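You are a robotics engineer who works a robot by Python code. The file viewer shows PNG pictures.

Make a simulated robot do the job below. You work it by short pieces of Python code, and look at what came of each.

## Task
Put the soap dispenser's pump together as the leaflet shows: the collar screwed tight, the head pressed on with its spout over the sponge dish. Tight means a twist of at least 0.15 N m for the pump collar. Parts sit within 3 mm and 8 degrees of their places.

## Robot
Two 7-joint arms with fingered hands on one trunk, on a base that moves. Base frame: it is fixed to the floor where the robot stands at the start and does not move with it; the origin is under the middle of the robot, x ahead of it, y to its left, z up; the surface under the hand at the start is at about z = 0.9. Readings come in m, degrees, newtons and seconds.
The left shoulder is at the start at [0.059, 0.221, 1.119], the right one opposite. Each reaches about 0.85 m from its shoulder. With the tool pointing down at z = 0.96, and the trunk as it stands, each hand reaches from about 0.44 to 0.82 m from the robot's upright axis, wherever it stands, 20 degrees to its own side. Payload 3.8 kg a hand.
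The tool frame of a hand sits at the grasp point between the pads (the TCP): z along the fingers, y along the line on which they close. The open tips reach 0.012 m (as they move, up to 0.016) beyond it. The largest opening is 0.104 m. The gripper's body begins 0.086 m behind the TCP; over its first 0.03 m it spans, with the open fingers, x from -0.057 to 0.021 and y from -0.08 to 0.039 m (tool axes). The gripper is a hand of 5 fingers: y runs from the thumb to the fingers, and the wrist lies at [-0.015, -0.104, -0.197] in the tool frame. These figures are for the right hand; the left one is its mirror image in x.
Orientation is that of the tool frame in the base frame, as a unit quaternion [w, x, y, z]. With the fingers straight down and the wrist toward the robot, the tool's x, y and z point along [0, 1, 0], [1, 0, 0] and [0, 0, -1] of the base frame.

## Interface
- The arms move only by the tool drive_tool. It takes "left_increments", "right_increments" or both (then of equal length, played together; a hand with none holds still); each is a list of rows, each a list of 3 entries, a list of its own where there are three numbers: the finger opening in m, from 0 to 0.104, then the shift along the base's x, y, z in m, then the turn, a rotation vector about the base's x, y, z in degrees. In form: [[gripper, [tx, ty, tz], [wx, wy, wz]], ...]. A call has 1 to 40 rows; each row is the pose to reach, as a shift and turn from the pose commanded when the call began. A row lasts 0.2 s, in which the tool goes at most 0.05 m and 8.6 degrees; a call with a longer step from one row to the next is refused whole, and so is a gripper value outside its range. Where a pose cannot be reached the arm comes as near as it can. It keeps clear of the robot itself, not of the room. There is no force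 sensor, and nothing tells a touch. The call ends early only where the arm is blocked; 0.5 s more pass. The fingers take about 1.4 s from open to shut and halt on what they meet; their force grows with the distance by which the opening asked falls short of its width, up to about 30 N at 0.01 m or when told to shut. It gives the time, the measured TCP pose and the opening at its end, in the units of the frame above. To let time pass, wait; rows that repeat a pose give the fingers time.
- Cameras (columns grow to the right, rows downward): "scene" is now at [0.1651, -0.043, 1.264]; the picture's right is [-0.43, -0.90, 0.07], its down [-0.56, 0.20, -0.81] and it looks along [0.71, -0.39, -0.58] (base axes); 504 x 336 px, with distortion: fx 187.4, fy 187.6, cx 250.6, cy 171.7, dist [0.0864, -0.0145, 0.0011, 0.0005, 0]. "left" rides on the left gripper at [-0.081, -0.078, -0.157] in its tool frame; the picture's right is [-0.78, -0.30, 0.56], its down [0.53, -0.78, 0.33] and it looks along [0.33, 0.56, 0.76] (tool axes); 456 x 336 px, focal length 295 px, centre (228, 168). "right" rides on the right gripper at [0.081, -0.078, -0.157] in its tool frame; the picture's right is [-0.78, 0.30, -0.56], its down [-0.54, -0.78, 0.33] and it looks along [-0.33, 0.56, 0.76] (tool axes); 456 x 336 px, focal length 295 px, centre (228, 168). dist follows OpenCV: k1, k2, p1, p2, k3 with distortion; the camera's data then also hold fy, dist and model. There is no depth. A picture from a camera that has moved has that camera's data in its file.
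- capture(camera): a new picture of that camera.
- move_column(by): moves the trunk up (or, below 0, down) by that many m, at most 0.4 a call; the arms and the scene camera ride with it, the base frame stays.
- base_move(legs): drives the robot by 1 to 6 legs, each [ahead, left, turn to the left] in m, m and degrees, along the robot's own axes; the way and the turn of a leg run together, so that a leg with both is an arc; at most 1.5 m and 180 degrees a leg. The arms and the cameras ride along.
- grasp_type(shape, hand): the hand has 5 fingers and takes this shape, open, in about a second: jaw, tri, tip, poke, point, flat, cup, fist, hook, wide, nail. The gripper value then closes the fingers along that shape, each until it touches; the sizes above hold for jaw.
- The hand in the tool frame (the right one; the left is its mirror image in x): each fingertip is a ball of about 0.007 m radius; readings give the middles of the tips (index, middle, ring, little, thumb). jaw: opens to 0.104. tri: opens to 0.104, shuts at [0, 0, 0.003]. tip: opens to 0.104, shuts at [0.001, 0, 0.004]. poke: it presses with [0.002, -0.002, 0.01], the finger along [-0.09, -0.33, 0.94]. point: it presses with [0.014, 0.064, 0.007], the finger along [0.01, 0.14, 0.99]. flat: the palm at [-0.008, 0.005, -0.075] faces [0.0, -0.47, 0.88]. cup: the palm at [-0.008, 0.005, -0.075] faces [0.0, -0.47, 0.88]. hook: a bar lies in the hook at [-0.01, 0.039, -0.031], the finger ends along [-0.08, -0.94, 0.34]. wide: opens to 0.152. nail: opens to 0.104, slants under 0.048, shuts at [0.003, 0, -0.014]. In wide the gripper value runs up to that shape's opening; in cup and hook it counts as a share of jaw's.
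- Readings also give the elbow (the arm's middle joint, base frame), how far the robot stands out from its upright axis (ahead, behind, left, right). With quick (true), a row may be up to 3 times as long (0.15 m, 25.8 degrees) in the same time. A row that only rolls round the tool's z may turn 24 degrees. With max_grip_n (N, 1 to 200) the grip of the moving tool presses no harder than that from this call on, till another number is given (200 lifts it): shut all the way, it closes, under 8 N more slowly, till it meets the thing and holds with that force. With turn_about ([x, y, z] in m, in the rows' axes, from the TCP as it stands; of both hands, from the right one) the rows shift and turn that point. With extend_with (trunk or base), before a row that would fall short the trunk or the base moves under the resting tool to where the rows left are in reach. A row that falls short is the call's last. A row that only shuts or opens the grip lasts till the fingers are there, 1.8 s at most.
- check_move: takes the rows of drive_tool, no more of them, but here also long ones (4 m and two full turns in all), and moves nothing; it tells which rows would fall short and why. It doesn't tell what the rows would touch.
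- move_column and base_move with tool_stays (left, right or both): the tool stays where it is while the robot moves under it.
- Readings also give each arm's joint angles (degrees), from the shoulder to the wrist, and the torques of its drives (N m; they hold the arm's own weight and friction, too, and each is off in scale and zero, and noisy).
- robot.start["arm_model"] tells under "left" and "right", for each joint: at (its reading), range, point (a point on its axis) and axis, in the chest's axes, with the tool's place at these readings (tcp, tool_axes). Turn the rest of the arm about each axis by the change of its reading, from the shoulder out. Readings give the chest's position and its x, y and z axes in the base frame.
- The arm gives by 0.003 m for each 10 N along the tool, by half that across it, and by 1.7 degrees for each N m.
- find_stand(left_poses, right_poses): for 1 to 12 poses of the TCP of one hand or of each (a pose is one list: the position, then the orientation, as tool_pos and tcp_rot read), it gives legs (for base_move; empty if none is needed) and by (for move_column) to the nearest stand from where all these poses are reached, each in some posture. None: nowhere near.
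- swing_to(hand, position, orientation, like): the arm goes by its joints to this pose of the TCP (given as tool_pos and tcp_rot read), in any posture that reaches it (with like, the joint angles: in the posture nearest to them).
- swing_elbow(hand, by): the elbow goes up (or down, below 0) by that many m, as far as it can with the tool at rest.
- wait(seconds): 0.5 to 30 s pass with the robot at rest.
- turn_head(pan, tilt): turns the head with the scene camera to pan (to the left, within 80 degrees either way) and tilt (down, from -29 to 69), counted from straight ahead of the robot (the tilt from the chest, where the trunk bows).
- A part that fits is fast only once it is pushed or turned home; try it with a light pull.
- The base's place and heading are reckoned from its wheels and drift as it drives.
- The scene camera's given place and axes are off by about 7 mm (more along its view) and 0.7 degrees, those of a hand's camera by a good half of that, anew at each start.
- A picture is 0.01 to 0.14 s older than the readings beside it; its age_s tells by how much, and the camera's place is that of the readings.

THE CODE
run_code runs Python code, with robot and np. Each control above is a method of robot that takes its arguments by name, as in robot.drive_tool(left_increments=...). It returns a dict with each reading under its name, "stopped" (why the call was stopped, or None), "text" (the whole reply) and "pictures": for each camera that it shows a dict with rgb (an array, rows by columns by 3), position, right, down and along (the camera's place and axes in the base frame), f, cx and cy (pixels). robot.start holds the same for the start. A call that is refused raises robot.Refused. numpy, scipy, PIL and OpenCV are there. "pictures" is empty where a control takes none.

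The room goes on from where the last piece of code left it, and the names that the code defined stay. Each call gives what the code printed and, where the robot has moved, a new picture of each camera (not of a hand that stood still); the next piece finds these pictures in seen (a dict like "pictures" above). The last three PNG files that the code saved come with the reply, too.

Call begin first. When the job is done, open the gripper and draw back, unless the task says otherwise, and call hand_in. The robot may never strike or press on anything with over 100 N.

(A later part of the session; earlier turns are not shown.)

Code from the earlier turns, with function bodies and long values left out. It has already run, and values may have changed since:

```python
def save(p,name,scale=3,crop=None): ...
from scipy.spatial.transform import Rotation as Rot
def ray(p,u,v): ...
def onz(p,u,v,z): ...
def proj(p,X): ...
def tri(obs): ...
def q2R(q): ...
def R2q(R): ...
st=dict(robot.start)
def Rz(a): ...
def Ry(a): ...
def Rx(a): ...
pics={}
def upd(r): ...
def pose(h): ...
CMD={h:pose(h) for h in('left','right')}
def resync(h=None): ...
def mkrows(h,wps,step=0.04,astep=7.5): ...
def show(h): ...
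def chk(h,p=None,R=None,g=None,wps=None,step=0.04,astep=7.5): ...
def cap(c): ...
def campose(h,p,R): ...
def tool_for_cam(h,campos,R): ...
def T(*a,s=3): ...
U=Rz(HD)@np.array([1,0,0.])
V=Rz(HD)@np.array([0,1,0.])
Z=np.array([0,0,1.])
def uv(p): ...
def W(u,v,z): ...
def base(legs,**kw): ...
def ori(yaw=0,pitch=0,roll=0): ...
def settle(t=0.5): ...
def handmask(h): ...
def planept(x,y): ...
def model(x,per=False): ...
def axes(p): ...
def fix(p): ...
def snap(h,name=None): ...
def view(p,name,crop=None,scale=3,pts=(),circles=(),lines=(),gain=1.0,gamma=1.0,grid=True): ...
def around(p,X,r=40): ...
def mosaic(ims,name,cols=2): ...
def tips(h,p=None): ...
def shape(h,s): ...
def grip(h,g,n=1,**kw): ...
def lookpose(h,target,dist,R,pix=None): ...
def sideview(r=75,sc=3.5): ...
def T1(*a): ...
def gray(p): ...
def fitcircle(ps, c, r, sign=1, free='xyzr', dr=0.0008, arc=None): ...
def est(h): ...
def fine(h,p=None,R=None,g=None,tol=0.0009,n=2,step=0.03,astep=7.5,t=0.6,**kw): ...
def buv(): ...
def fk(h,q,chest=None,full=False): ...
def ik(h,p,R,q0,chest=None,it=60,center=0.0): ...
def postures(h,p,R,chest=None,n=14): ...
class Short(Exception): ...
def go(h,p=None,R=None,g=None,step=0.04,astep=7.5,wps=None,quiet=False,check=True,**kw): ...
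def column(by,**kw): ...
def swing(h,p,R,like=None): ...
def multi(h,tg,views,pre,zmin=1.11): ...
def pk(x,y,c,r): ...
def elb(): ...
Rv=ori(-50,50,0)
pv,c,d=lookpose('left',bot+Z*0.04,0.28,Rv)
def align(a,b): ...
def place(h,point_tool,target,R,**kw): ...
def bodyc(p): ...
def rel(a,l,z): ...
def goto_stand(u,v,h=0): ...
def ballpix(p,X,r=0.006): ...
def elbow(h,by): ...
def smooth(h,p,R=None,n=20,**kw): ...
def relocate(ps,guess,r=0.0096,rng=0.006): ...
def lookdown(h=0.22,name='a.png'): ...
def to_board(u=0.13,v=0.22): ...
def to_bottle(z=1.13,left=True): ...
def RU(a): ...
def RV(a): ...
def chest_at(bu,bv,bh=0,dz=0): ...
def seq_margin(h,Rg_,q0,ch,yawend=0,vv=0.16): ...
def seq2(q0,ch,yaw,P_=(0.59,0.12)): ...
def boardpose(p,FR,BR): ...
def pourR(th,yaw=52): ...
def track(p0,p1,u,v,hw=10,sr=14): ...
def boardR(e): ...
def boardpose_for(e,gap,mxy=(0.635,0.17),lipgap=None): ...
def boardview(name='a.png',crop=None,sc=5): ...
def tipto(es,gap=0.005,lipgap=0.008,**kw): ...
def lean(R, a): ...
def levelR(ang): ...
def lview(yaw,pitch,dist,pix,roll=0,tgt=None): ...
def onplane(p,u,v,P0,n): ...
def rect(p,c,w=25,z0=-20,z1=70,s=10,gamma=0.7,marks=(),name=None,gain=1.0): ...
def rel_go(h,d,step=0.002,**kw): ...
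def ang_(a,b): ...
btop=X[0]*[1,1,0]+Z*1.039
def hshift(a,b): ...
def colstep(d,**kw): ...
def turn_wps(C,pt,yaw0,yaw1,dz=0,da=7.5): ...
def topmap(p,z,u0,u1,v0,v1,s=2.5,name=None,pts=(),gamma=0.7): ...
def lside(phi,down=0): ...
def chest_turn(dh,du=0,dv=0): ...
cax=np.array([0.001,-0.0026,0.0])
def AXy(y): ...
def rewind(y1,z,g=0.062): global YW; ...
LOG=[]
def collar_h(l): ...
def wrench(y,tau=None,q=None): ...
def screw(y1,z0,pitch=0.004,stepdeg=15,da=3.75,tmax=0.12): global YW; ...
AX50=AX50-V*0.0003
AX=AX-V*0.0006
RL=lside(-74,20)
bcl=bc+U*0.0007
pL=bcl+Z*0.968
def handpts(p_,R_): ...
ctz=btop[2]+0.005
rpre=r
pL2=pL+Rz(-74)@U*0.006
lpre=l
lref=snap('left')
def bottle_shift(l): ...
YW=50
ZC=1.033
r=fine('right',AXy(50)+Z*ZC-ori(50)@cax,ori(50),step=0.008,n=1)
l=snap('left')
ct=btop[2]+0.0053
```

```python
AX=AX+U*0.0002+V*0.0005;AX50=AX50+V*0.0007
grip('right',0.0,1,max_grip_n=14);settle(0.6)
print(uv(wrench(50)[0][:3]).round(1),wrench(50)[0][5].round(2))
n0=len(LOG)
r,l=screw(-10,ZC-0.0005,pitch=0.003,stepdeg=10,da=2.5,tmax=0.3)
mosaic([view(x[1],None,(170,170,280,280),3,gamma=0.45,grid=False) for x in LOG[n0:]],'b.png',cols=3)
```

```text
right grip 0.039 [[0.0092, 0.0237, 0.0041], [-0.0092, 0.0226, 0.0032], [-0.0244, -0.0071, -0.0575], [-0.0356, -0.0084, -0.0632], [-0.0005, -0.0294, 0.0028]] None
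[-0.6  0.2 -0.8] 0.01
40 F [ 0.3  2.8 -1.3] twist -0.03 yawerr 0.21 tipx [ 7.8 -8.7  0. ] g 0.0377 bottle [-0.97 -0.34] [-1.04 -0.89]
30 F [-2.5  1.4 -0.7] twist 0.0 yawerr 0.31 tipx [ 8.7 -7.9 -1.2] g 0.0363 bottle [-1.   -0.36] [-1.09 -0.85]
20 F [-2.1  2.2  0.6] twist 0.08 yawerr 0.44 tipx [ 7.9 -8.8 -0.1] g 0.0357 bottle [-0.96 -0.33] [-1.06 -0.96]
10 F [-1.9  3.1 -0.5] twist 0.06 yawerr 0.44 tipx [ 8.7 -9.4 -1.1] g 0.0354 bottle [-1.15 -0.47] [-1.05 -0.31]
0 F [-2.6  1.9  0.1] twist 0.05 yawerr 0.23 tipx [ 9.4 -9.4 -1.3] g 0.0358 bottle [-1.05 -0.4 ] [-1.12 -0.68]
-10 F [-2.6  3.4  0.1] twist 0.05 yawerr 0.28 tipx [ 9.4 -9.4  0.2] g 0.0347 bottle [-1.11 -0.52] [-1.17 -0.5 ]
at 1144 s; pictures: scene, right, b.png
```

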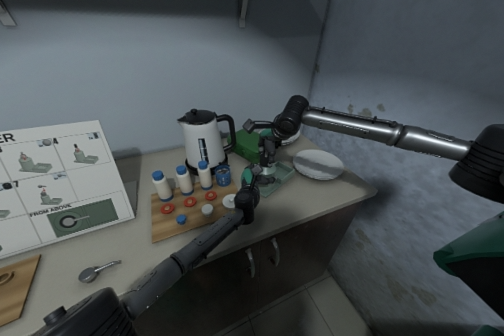

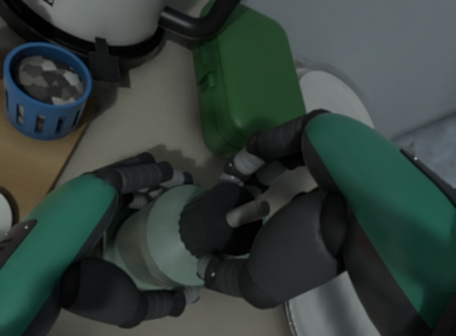

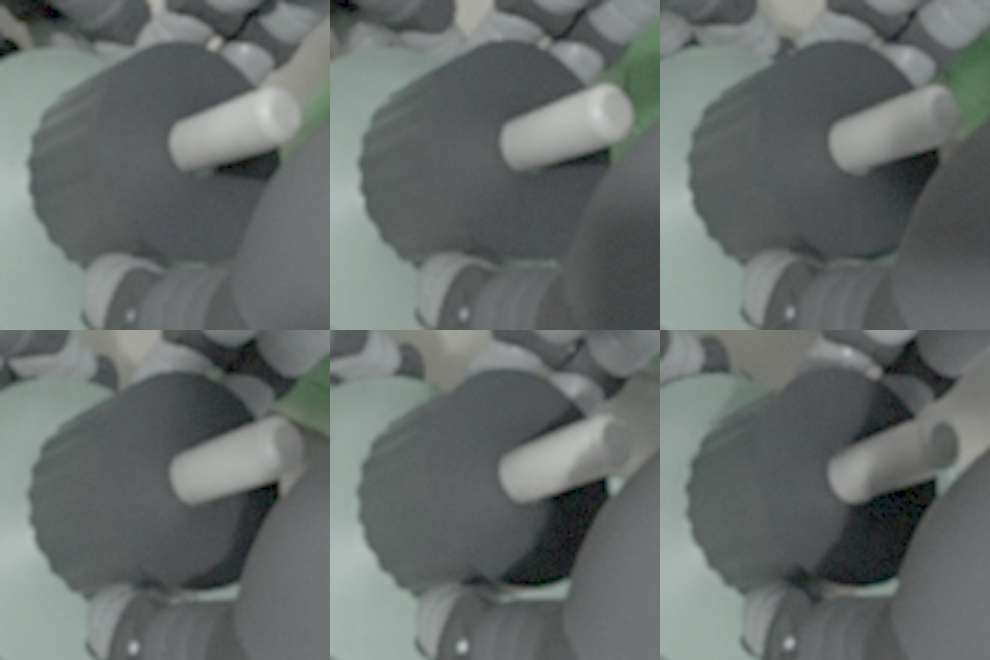

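```python
AX=AX+U*0.0003-V*0.0005;AX50=AX50+U*0.0003-V*0.0005
def stroke(y1=-10,f=14,tmax=0.3,stepdeg=10):
    global lref,ZC
    r=rewind(50,ZC);lf=snap('left');FREE2.append(lf)
    grip('right',0.0,1,max_grip_n=f);settle(0.6);lref=snap('left')
    n0=len(LOG)
    r,l=screw(y1,ZC-0.0004,pitch=0.003,stepdeg=stepdeg,da=2.5,tmax=tmax)
    mosaic([view(x[1],None,(170,170,280,280),3,gamma=0.45,grid=False) for x in LOG[n0:]],'b.png',cols=3)
    ZC-=0.0004
    return YW<=y1 and -wrench(YW)[0][5]<tmax
FREE2=[]
for k in range(3):
    if not stroke(): break
mosaic([view(x,None,(210,80,350,220),3,gamma=0.55) for x in FREE2],'a.png',cols=3)
```

```text
right grip 0.0623 [[0.0087, 0.0374, 0.0045], [-0.0087, 0.0392, 0.0036], [-0.025, -0.0073, -0.0569], [-0.0359, -0.0097, -0.0622], [0.0, -0.0392, 0.0029]] None
right t 1149.3 at [ 0.7001 -0.5784  1.0326] err [ 0.4  0.5 -0.4] [ 0.1 -0.1  0.2] grip 0.0623 q [68.3, 61.8, -65.0, 80.2, 101.4, -61.9, -39.9]
right grip 0.0375 [[0.0087, 0.0236, 0.0042], [-0.0091, 0.0208, 0.0038], [-0.0249, -0.0071, -0.0573], [-0.0368, -0.0073, -0.0635], [0.0002, -0.0309, 0.0031]] None
40 F [ 0.7  0.1 -3.3] twist 0.04 yawerr 0.37 tipx [ 8.4 -9.1 -0.1] g 0.0349 bottle [-0.15  0.04] [-0.19 -0.14]
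30 F [-2.9  1.1 -1.3] twist 0.04 yawerr 0.17 tipx [  8.4 -10.4   1.1] g 0.0349 bottle [-0.12  0.08] [-0.3   0.35]
20 F [-3.2  1.9 -1.3] twist 0.05 yawerr 0.45 tipx [ 7.8 -8.1 -0.5] g 0.0349 bottle [-0.03  0.1 ] [-0.18  0.08]
10 F [-3.5  1.7 -0.7] twist -0.01 yawerr 0.35 tipx [ 7.8 -8.1  0.8] g 0.0349 bottle [0.05 0.03] [-0.12 -0.03]
0 F [-2.9  2.9 -1.2] twist 0.02 yawerr 0.13 tipx [ 7.8 -8.1  0.8] g 0.0349 bottle [0.04 0.01] [-0.12 -0.09]
-10 F [-2.   3.  -1.1] twist 0.09 yawerr 0.14 tipx [ 7.8 -8.1  0.8] g 0.0349 bottle [ 0.06 -0.04] [-0.11 -0.16]
right grip 0.0623 [[0.0087, 0.0381, 0.0043], [-0.0092, 0.0376, 0.0042], [-0.0255, -0.0066, -0.056], [-0.0372, -0.0073, -0.0631], [0.0001, -0.0393, 0.003]] None
right t 1167.5 at [ 0.6988 -0.5785  1.0312] err [-0.9  0.4 -1.4] [0.  0.3 0.2] grip 0.0623 q [68.4, 61.7, -65.4, 79.9, 101.4, -62.2, -39.9]
right grip 0.0367 [[0.0093, 0.0254, 0.0037], [-0.0091, 0.0227, 0.0028], [-0.025, -0.0064, -0.0613], [-0.0358, -0.0073, -0.0656], [0.0005, -0.028, 0.0036]] None
40 F [1.  0.1 1.2] twist 0.05 yawerr 0.03 tipx [ 9.3 -9.1  0.5] g 0.0365 bottle [ 0.01 -0.03] [-0.12  0.06]
30 F [-1.1 -0.2  2.7] twist -0.08 yawerr 0.32 tipx [ 8.1 -9.1 -0.6] g 0.0361 bottle [0.06 0.09] [-0.14  0.1 ]
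20 F [0.9 1.3 0.5] twist -0.02 yawerr 0.31 tipx [ 9.2 -9.1  0.3] g 0.0351 bottle [0.04 0.03] [-0.1  -0.13]
10 F [2.4 1.8 0.5] twist 0.02 yawerr 0.16 tipx [ 9.2 -9.1  0.6] g 0.0349 bottle [-0.   -0.02] [-0.11 -0.26]
0 F [3.3 0.1 0.7] twist 0.11 yawerr 0.49 tipx [ 9.2 -9.1  0.1] g 0.0346 bottle [ 0.01 -0.  ] [-0.09 -0.07]
-10 F [3.1 1.6 0.4] twist 0.09 yawerr 0.11 tipx [ 7.6 -9.1  1.4] g 0.0352 bottle [ 0.   -0.17] [-0.07 -0.22]
right grip 0.063 [[0.0082, 0.0387, 0.0037], [-0.0079, 0.0377, 0.0046], [-0.0252, -0.0074, -0.056], [-0.036, -0.0077, -0.0615], [0.0005, -0.0403, 0.0033]] None
right t 1186.2 at [ 0.7    -0.5796  1.0328] err [ 0.3 -0.6  0.6] [ 0.2 -0.  -0.2] grip 0.0633 q [68.5, 61.9, -66.0, 79.9, 101.7, -61.4, -39.9]
right grip 0.036 [[0.0093, 0.0252, 0.0041], [-0.0085, 0.0229, 0.0037], [-0.0252, -0.0073, -0.0593], [-0.0361, -0.0076, -0.0648], [-0.0002, -0.0287, 0.0025]] None
40 F [-3.   0.9 -0.1] twist 0.01 yawerr -0.17 tipx [ 9.3 -9.2  0.5] g 0.0353 bottle [ 0.12 -0.09] [-0.02 -0.23]
30 F [-3.   0.8  0.9] twist 0.06 yawerr 0.04 tipx [ 9.3 -9.2 -1.1] g 0.0353 bottle [ 0.13 -0.12] [-0.01 -0.19]
20 F [-2.3  2.8 -0.2] twist -0.03 yawerr 0.01 tipx [ 8.3 -9.2  0.5] g 0.0357 bottle [ 0.07 -0.25] [-0.06 -0.16]
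10 F [-2.3  1.5 -1.1] twist -0.06 yawerr 0.0 tipx [ 8.2 -9.2 -0.6] g 0.0353 bottle [ 0.05 -0.28] [-0.04 -0.26]
0 F [-0.   1.3 -0.2] twist 0.05 yawerr 0.19 tipx [ 8.9 -9.2 -1.2] g 0.0347 bottle [ 0.04 -0.33] [-0.04 -0.3 ]
-10 F [-0.1  0.  -2.4] twist 0.09 yawerr 0.36 tipx [ 8.9 -8.6 -0.6] g 0.036 bottle [ 0.01 -0.23] [-0.04 -0.34]
at 1199 s; pictures: scene, b.png, a.png
```

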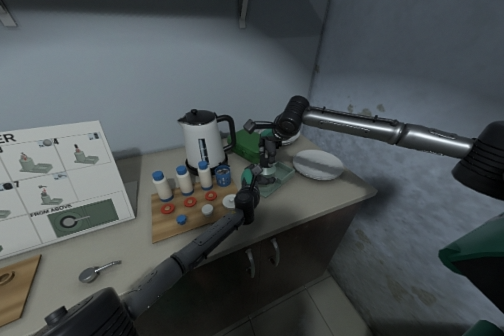

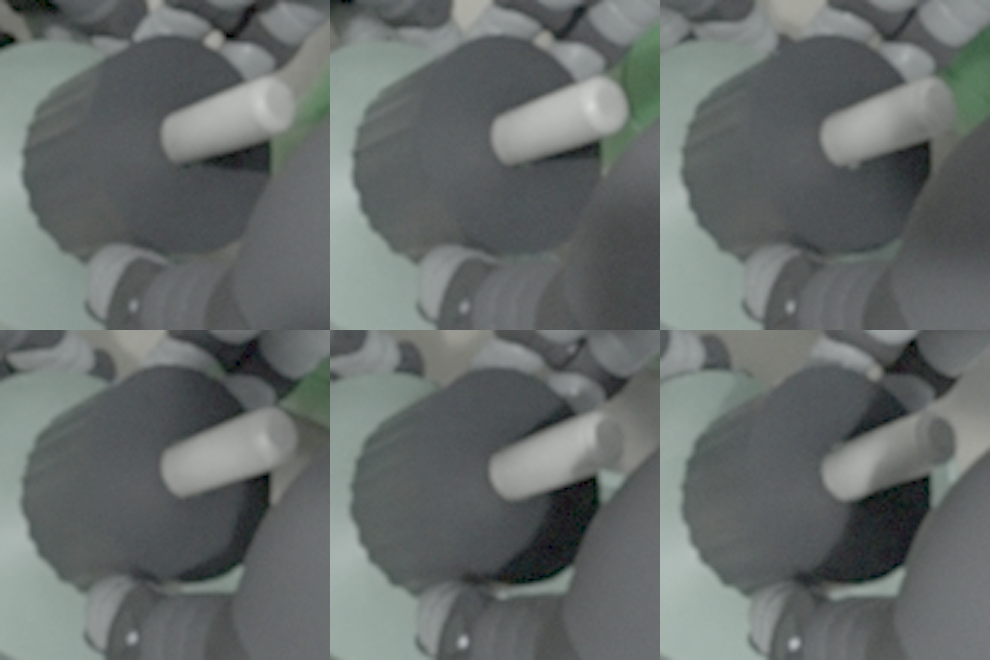

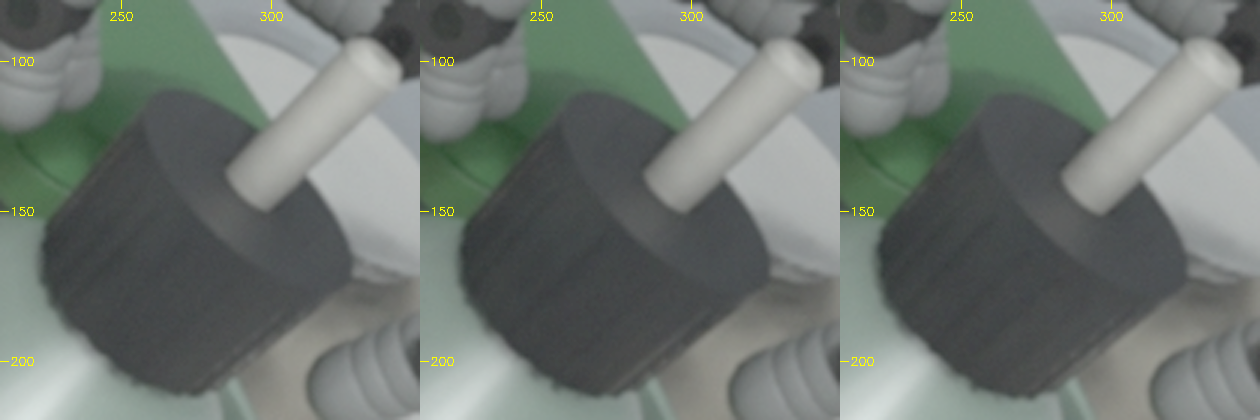

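```python
for k in range(3):
    if not stroke(): break
mosaic([view(x,None,(210,80,350,220),3,gamma=0.55) for x in FREE2[-3:]],'a.png',cols=3)
print([track(FREE2[0],x,268,113) for x in FREE2])
```

```text
right grip 0.0611 [[0.0092, 0.0375, 0.0043], [-0.009, 0.0375, 0.0031], [-0.0252, -0.0071, -0.0552], [-0.0364, -0.0074, -0.062], [0.0006, -0.0395, 0.0032]] None
right t 1205.6 at [ 0.6996 -0.5784  1.0322] err [-0.1  0.5  0.4] [-0.3  0.2 -0.1] grip 0.0611 q [71.0, 62.2, -68.9, 80.3, 102.4, -60.8, -39.5]
right grip 0.0387 [[0.0092, 0.0252, 0.0038], [-0.0095, 0.0227, 0.0047], [-0.0243, -0.0063, -0.0562], [-0.0364, -0.0074, -0.062], [-0.0003, -0.0313, 0.0029]] None
40 F [-0.7  0.7 -1.4] twist 0.04 yawerr 0.33 tipx [ 9.1 -8.8 -1.8] g 0.0361 bottle [0.12 0.06] [-0.06 -0.07]
30 F [ 0.6  1.7 -2.5] twist 0.21 yawerr 0.58 tipx [ 8.5 -8.8 -0.9] g 0.0352 bottle [0.17 0.16] [-0.08 -0.09]
20 F [ 0.2  2.  -3. ] twist 0.29 yawerr 0.7 tipx [ 8.5 -8.8 -1.9] g 0.0355 bottle [0.   0.07] [-0.16 -0.21]
10 F [-2.1  3.9 -1.6] twist 0.46 yawerr 0.73 tipx [ 8.9 -8.8 -3.3] g 0.035 bottle [0.22 0.63] [-1.01 -1.09]
STOP
[array([ 0.06, -0.02], dtype=float32), array([-0.2 ,  0.79], dtype=float32), array([-0.92,  1.06], dtype=float32), array([-0.96,  1.87], dtype=float32)]
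at 1214 s; pictures: scene, right, b.png, a.png
```

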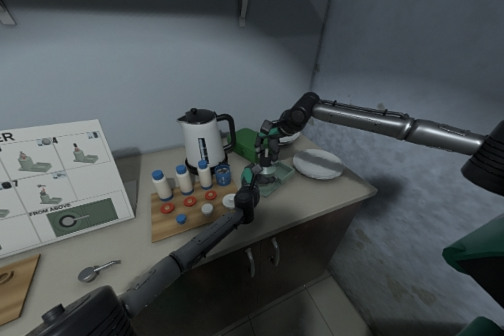

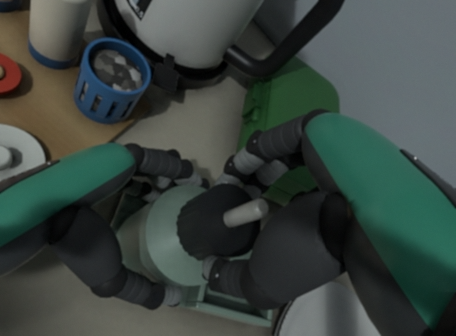

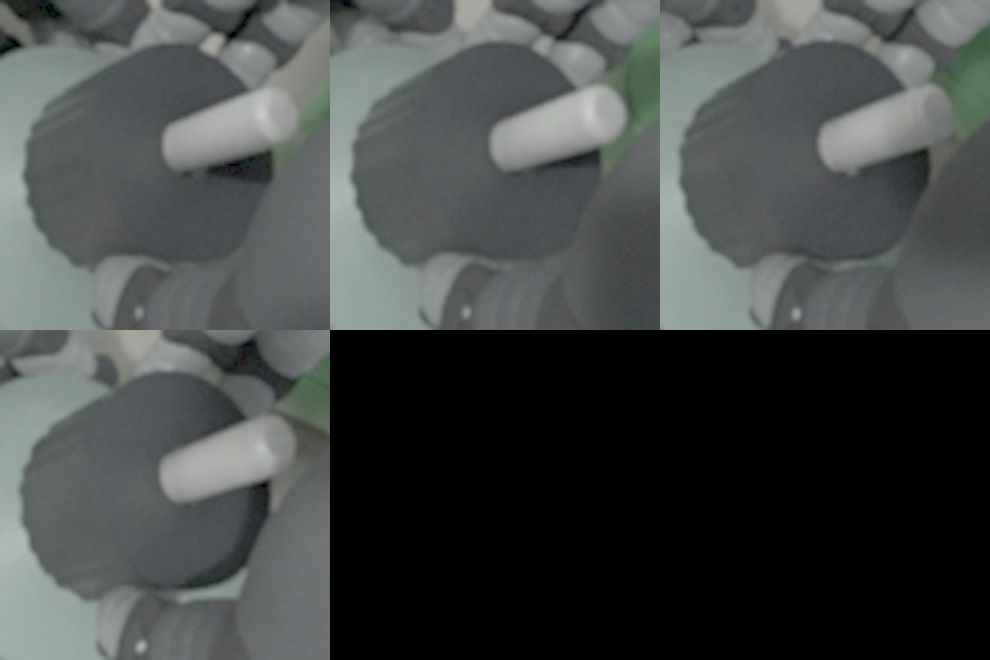

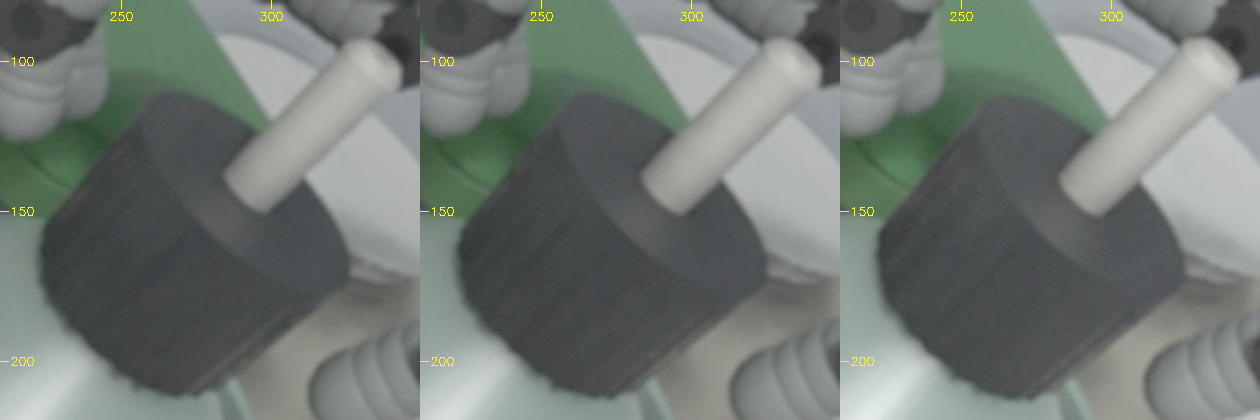

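```python
for i in range(4):
    settle(0.7);w,s_=wrench(10)
    tp,tR,r=est('right');er=np.degrees(Rot.from_matrix(tR@ori(10).T).as_rotvec())
    print('twist',-w[5].round(2),'F',uv(w[:3]).round(1),'yawerr',er[2].round(2),st['right_joint torques'])
grip('right',0.062,2);settle(0.7)
w,s_=wrench(10);tp,tR,r=est('right');er=np.degrees(Rot.from_matrix(tR@ori(10).T).as_rotvec())
print('free: twist',-w[5].round(2),'F',uv(w[:3]).round(1),'yawerr',er[2].round(2),st['right_joint torques'])
l=snap('left');print(bottle_shift(l))
view(l,'a.png',(190,70,370,250),5,gamma=0.55)
```

```text
twist 0.49 F [-1.5  4.1 -2.5] yawerr 0.72 [8.96, 1.46, 5.34, 1.51, 0.59, 0.5, 0.59]
twist 0.45 F [-1.4  3.9 -2.6] yawerr 0.83 [9.19, 1.16, 5.2, 1.09, 0.57, 0.45, 0.55]
twist 0.52 F [-1.5  3.5 -2.6] yawerr 0.83 [8.93, 1.6, 5.45, 1.0, 0.49, 0.38, 0.58]
twist 0.52 F [-1.3  3.4 -2.8] yawerr 0.83 [8.95, 1.72, 5.23, 0.88, 0.49, 0.41, 0.59]
right grip 0.0612 [[0.009, 0.037, 0.0044], [-0.0093, 0.0385, 0.0032], [-0.0245, -0.0072, -0.0555], [-0.0364, -0.0078, -0.0625], [-0.0002, -0.0413, 0.0027]] None
free: twist 0.03 F [ 0.5  0.3 -0.6] yawerr 0.16 [10.71, 3.11, 6.22, 0.45, -0.35, 0.66, 0.07]
[array([0.29, 0.63], dtype=float32), array([-1.  , -2.01], dtype=float32)]
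at 1219 s; pictures: scene, right, a.png
```

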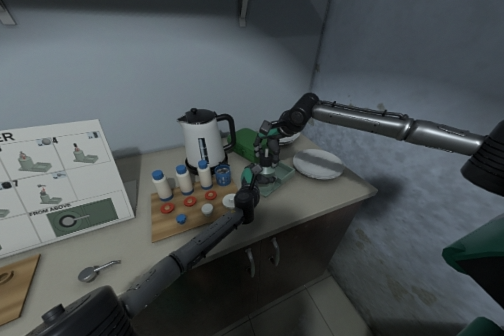

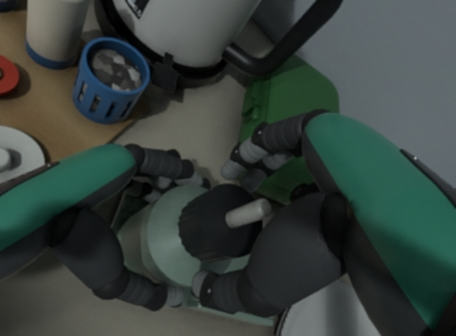

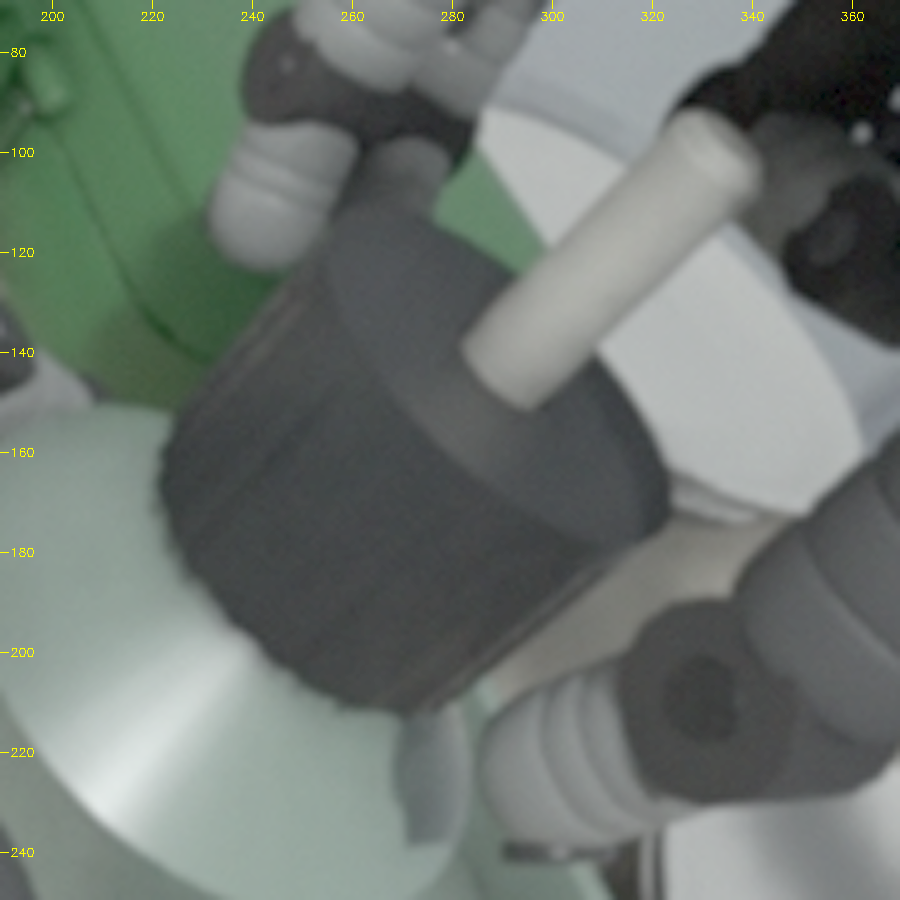

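```python
rel_go('right',Z*0.08,step=0.012)
go('right',CMD['right'][0]-V*0.04+Z*0.02,ori(0),quiet=True)
grip('left',0.104,3);settle(0.8)
print(st['left_fingertips'])
smooth('left',pL-RL[:,2]*0.04,RL,n=8,quiet=True)
smooth('left',pL-RL[:,2]*0.09+Z*0.07,RL,n=10,quiet=True)
smooth('left',pv+V*0.06-U*0.035+Z*0.01,Rv,n=22)
shape('left','tri');grip('left',0.0,1)
smooth('left',pv+V*0.02,Rv,n=6,quiet=True);settle(0.6)
l=snap('left','colL');r=snap('right','colR')
mosaic([rect(l,btop,w=45,z0=-60,z1=45,s=8,gamma=0.55)[0],rect(pics['lA'],btop,w=45,z0=-60,z1=45,s=8,gamma=0.55)[0]],'a.png')
```

```text
left grip 0.0982 [[-0.0059, 0.0597, 0.0024], [0.0106, 0.059, 0.0046], [0.0278, 0.0592, 0.0009], [0.0435, 0.0571, -0.0187], [-0.0007, -0.0605, 0.001]] None
[[-0.0059, 0.0597, 0.0024], [0.0106, 0.059, 0.0046], [0.0278, 0.0592, 0.0009], [0.0435, 0.0571, -0.0187], [-0.0007, -0.0605, 0.001]]
left t 1237.5 pos [ 0.4955 -0.577   1.095 ] err mm [-0.2 -0.2  1. ] rot err [-0.1  0.2  0.1] grip 0.0982 q [78.9, 32.4, -98.8, 106.8, -31.1, -28.1, 109.6]
tri 0.0968 [[-0.0077, 0.0568, 0.0043], [0.0091, 0.0588, 0.0036], [0.0248, -0.0069, -0.0509], [0.0363, -0.0096, -0.0558], [-0.0007, -0.0605, 0.001]]
left grip 0.0 [[-0.0074, 0.0042, 0.0036], [0.0094, 0.0026, 0.0032], [0.0251, -0.0063, -0.0577], [0.0356, -0.0074, -0.0635], [-0.0007, -0.0045, 0.0023]] None
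at 1245 s; pictures: scene, right, left, a.png
```

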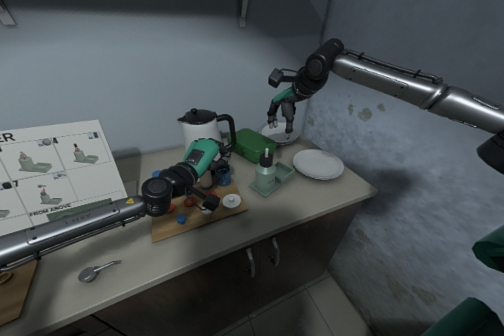

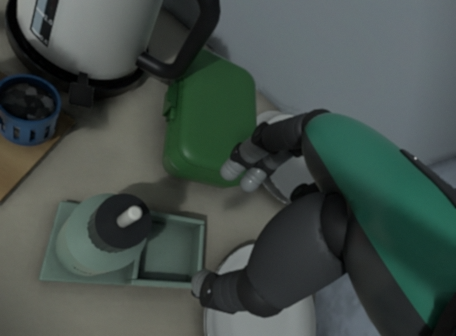

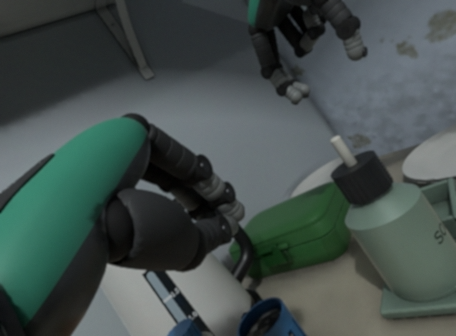

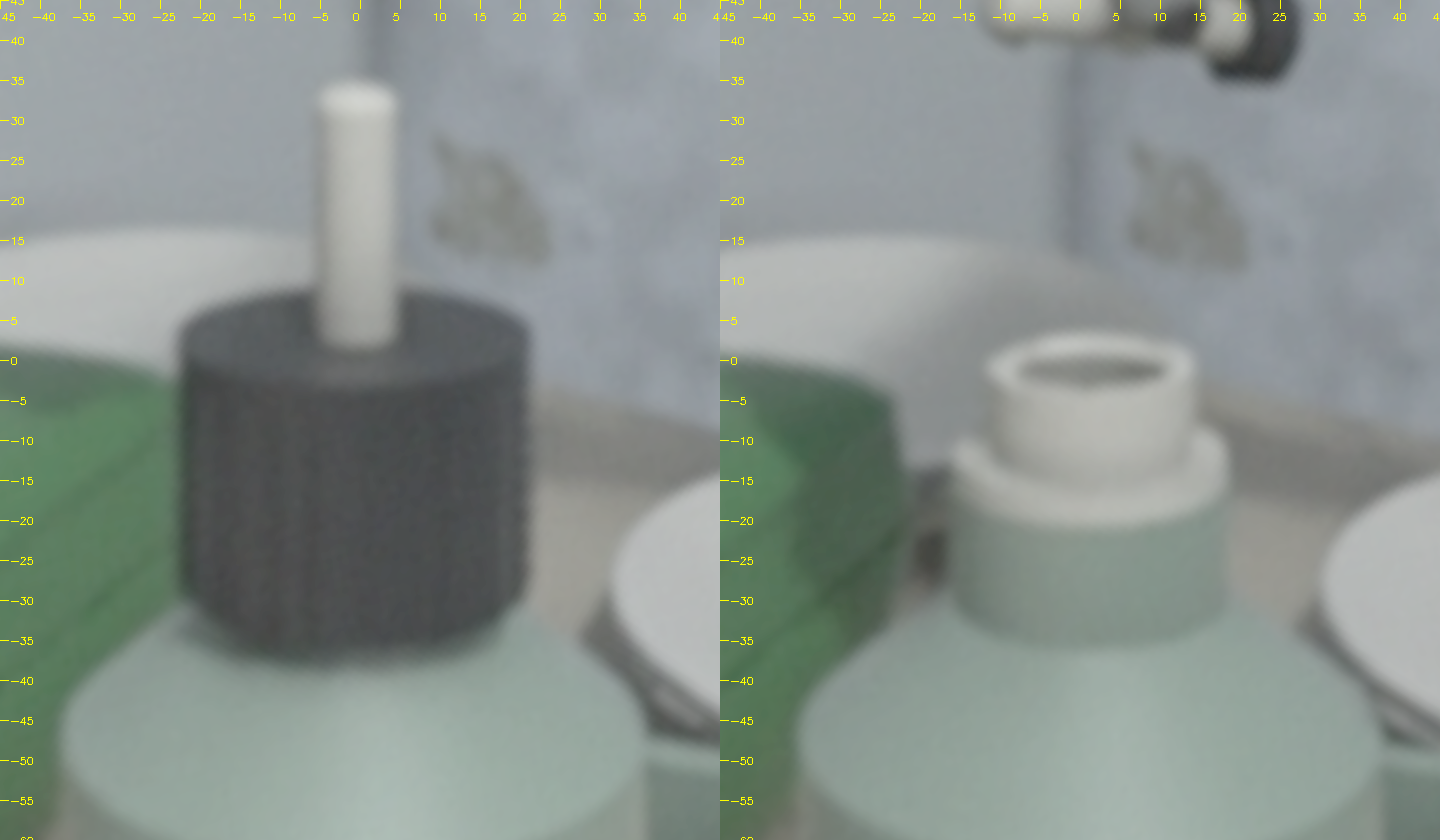

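```python
to_board(0.10,0.13)
hp=W(0.605,-0.05,0.924)
go('right',hp+Z*0.13,ori(0),g=0.05,quiet=True)
r=fine('right',hp+Z*0.06-V*0.03,ori(0),n=0);rh1=r
view(r,'a.png',(90,160,290,320),5,gamma=0.6,circles=[(hp,0.015)],pts=list(tips('right')))
```

```text
base [0.1404, 0.0899, -19.1] [0.575, 0.39, 0.564, 0.542]
[  0.1048   0.1296 -19.1   ]
right t 1256.4 at [ 0.6019 -0.0774  0.9865] err [-3.1  2.6  2.5] [-0.1 -0.1 -0. ] grip 0.0498 q [68.9, 60.3, -79.8, 114.0, 43.7, -64.8, 61.2]
at 1256 s; pictures: scene, right, left, a.png
```

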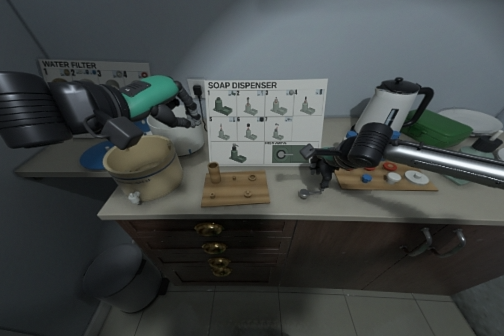

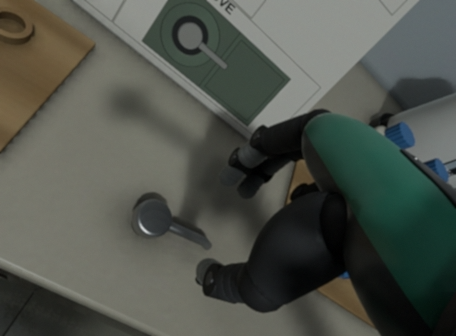

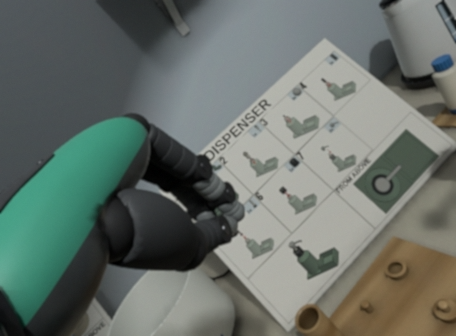

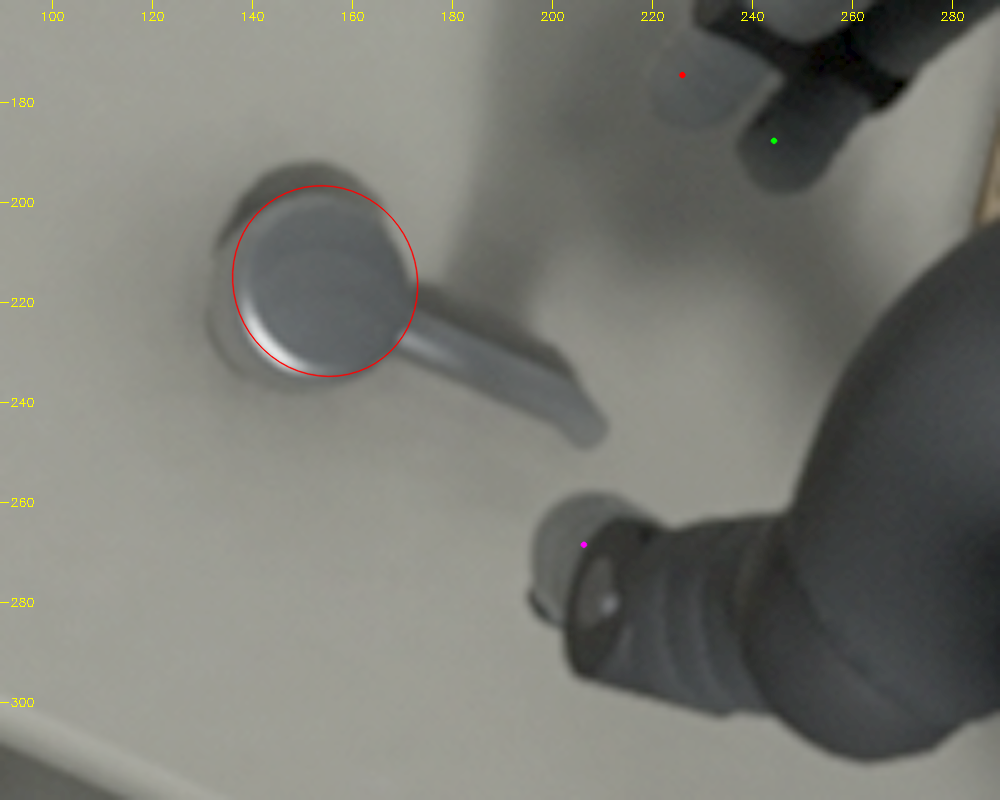

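```python
hp=onz(r,153.8,216.4,0.924);print(uv(hp))
for z in (0.916,0.918,0.92):
    a_=onz(r,176,227.0,z);b_=onz(r,198,237.0,z);print(z,ang_(hp,a_),ang_(hp,b_),ang_(a_,b_))
topmap(r,0.918,0.57,0.64,-0.125,-0.025,s=9,name='b.png');
```

```text
[ 0.6037 -0.0494  0.924 ]
0.916 (-79.1, 0.0231) (-82.1, 0.0449) (-85.3, 0.0219)
0.918 (-80.7, 0.0223) (-83.0, 0.0439) (-85.3, 0.0217)
0.92 (-82.5, 0.0215) (-83.9, 0.043) (-85.3, 0.0215)
at 1256 s; pictures: b.png
```

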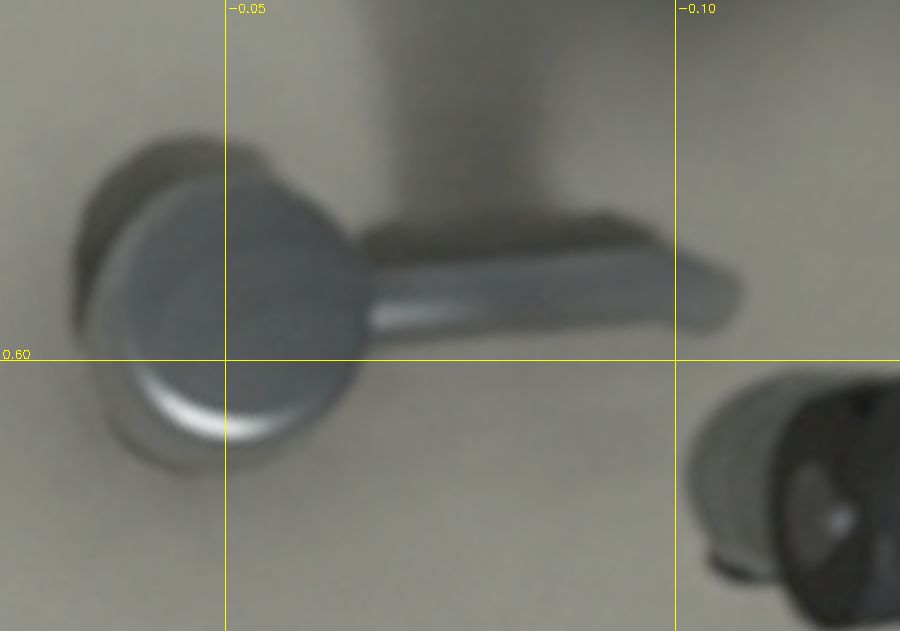

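```python
Rhd=ori(4.3)
gh=hp+Rhd@np.array([0,0.0015,0])
fine('right',gh+Z*0.02,Rhd,n=1)
r=fine('right',gh-Z*0.0025,Rhd,n=1,step=0.006)
a=view(r,None,(170,160,290,290),4,gamma=0.55,circles=[(hp,0.015)],pts=list(tips('right')))
grip('right',0.0,1,max_grip_n=8);settle(0.8)
r=snap('right');print(st['right_grip_width'],st['right_fingertips'])
b=view(r,None,(170,160,290,290),4,gamma=0.55,circles=[(hp,0.015)],pts=list(tips('right')))
rel_go('right',Z*0.04,step=0.008);settle(0.6)
r=snap('right');print(st['right_grip_width'],st['right_fingertips'])
c_=view(r,None,(170,160,290,290),4,gamma=0.55,pts=list(tips('right')))
mosaic([a,b,c_],'a.png',cols=3)
```

```text
right t 1258.9 at [ 0.605  -0.0485  0.9433] err [-0.2  0.8 -0.7] [-0.1  0.  -0.1] grip 0.0498 q [65.2, 55.1, -81.8, 110.0, 38.8, -60.8, 60.9]
right t 1261.9 at [ 0.6056 -0.049   0.9222] err [0.4 0.3 0.7] [-0.   0.1 -0.1] grip 0.0498 q [64.4, 54.2, -84.1, 107.9, 36.6, -58.2, 62.4]
right grip 0.0222 [[0.009, 0.0153, 0.004], [-0.0086, 0.016, 0.0045], [-0.0249, -0.0063, -0.0573], [-0.0366, -0.0078, -0.0629], [0.0004, -0.0226, 0.0034]] None
0.0205 [[0.009, 0.0159, 0.0053], [-0.0073, 0.0163, 0.0043], [-0.0249, -0.0063, -0.0624], [-0.0363, -0.0066, -0.0687], [-0.0006, -0.0223, 0.0032]]
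0.0195 [[0.0094, 0.0149, 0.0035], [-0.0093, 0.016, 0.003], [-0.0249, -0.0047, -0.0647], [-0.0372, -0.0058, -0.0696], [-0.0006, -0.0223, 0.0032]]
at 1266 s; pictures: scene, right, a.png
```

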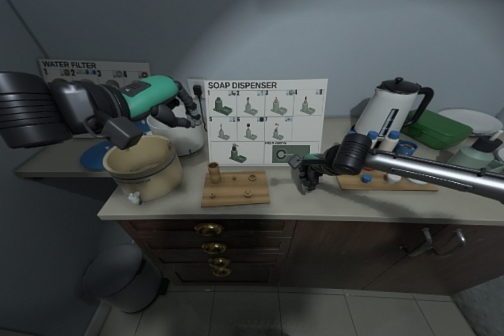

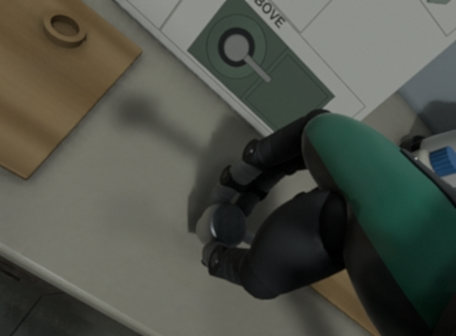

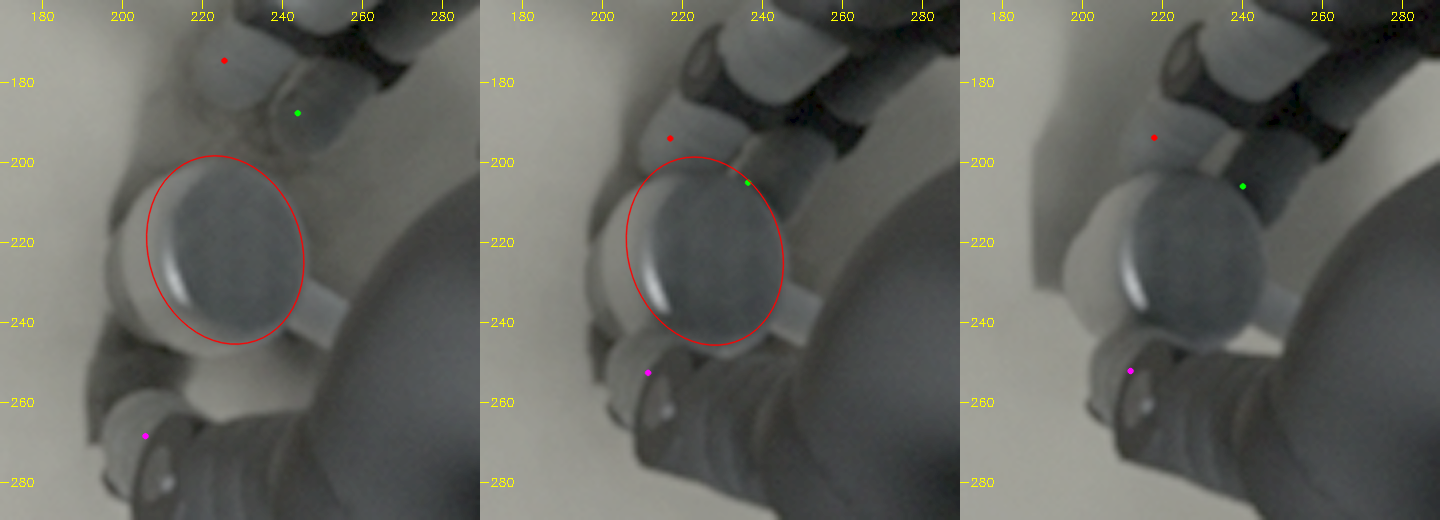

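```python
to_bottle(z=1.14,left=False);elb()
Rf=ori(19.7)
smooth('right',btop+Z*0.10-U*0.02-V*0.06,Rf,n=12,quiet=True)
go('left',wps=[(pv+Z*0.06-U*0.03+V*0.05,Rv,None),(pv+V*0.02,Rv,None)],quiet=True)
settle(0.8)
r=snap('right','rG');l=snap('left','lL');print(st['right_grip_width'],st['right_joint angles'])
view(r,'a.png',(20,140,260,320),4,gamma=0.65,circles=[(btop+Z*0.003,0.022),(btop+Z*0.0335,0.0047)])
view(l,'b.png',(280,30,440,220),5,gamma=0.65,circles=[(btop+Z*0.003,0.022),(btop+Z*0.0335,0.0047)])
```

```text
base [0.0566, -0.3086, -18.7] [0.563, 0.388, 0.565, 0.532]
[  0.1511  -0.275  -18.7   ]
right elbow [ 0.3403 -0.7372  1.2638] shelf dist 0.288
0.0195 [80.5, 75.6, -67.0, 98.1, 87.4, -65.2, 2.3]
at 1281 s; pictures: scene, right, left, a.png, b.png
```

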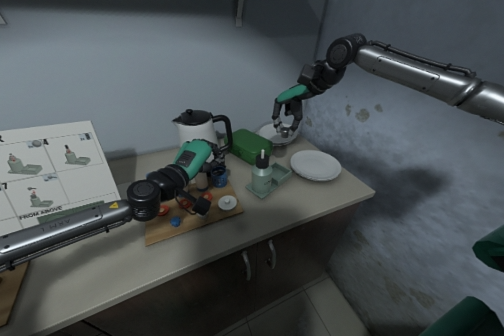

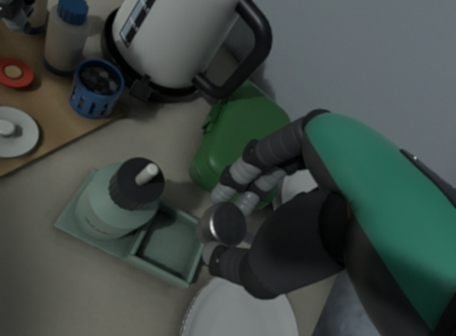

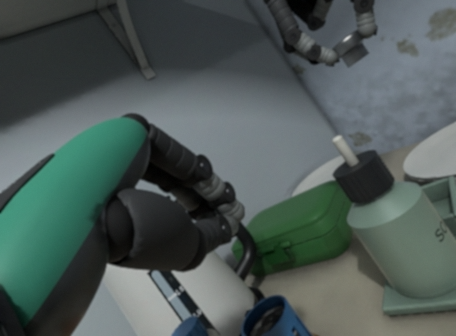

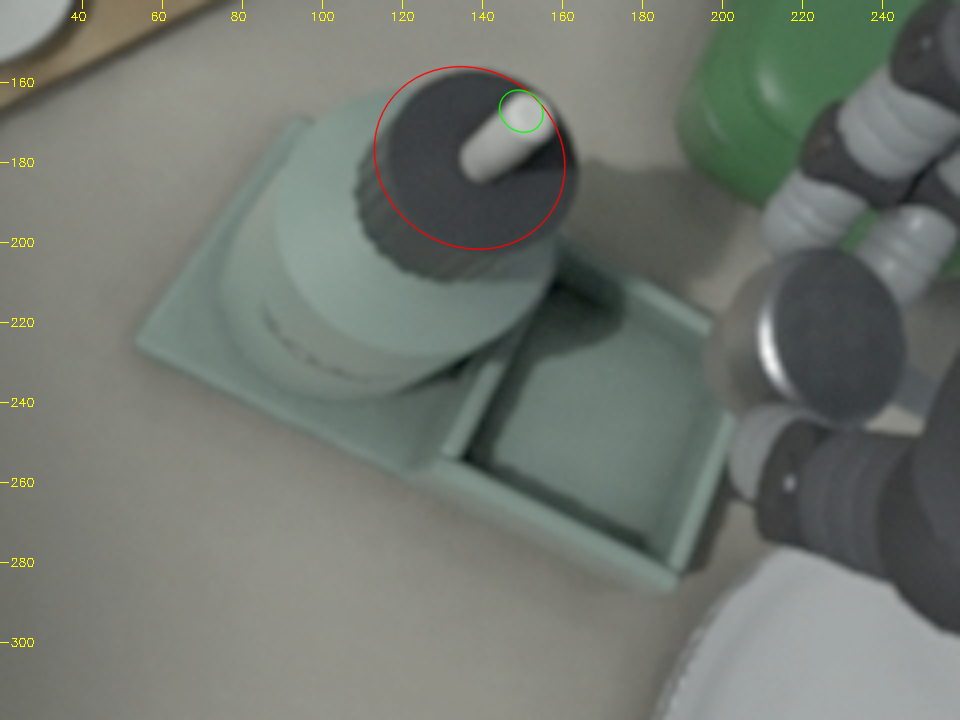

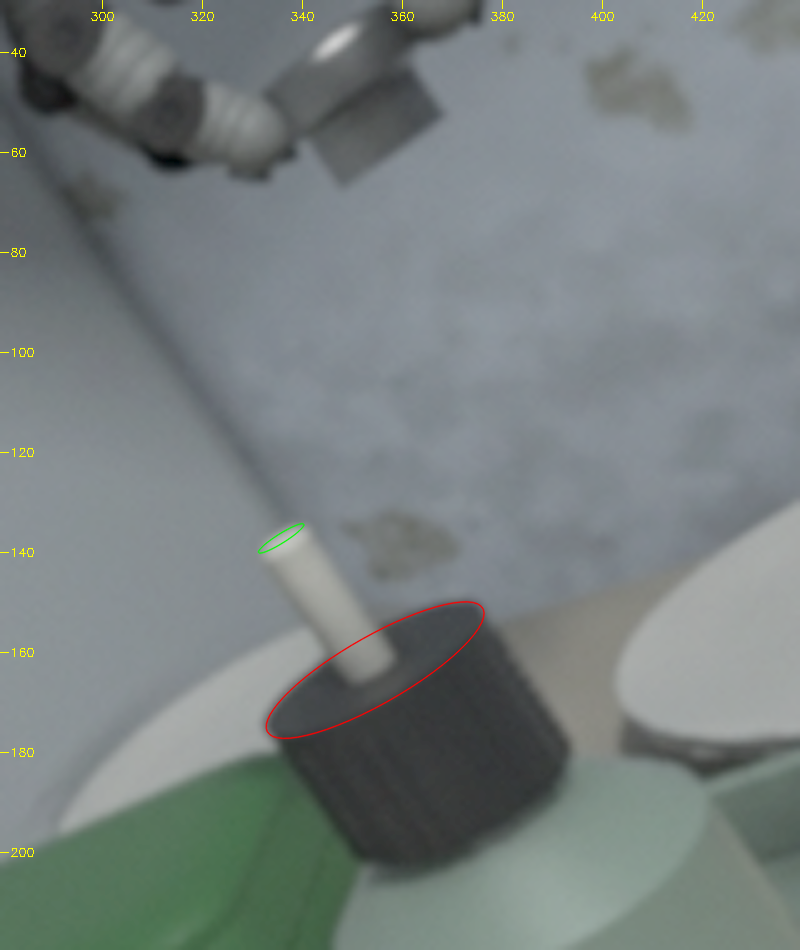

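```python
print(ang_(onz(r,53.5,225.5,0.908),onz(r,118,256,0.908)),ang_(onz(r,133,257.5,0.93),onz(r,186,285.5,0.93)),ang_(onz(r,53.5,225.5,0.908),onz(r,91,171,0.908)))
topmap(r,0.93,0.62,0.80,-0.74,-0.50,s=4,name='b.png')
X=T1((r,151.3,168.2),(l,336.3,137.7));print(uv(X[0]),X[1])
btop=X[0]*[1,1,0]+Z*1.039
htop=r['tR'].T@(onz(r,226.5,223.5,r['tp'][2]+0.002)-r['tp']);print(htop)
hbot=htop+np.array([0,0,0.024])
go('right',btop+Z*0.075-Rf@hbot,Rf,step=0.02,quiet=True)
place('right',hbot,btop+Z*(0.0335+0.005),Rf,step=0.01)
pA,RA,*_=lview(-80,50,0.3,(332,142));pB,RB_,*_=lview(-20,50,0.28,(345,155))
smooth('left',pA,RA,n=10,quiet=True);settle(0.8);l1=snap('left')
smooth('left',pB,RB_,n=14,quiet=True);settle(0.8);l2=snap('left')
a,e1=rect(l1,btop,w=30,z0=-5,z1=75,marks=(-10,0,10),gamma=0.7);b,e2=rect(l2,btop,w=30,z0=-5,z1=75,marks=(-10,0,10),gamma=0.7)
mosaic([a,b],'a.png')
```

```text
(-70.1, 0.0815) (-72.1, 0.078) (20.1, 0.0791)
[ 0.6941 -0.5786  1.0715] [0.0001, 0.0001]
[-0.0006 -0.0034 -0.002 ]
right t 1286.7 at [ 0.6967 -0.5769  1.0987] err [-0.4  0.  -0.8] [-0.  -0.1  0.2] grip 0.0194 q [76.7, 67.5, -68.5, 98.2, 79.1, -61.6, 10.2]
at 1294 s; pictures: scene, right, left, b.png, a.png
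```

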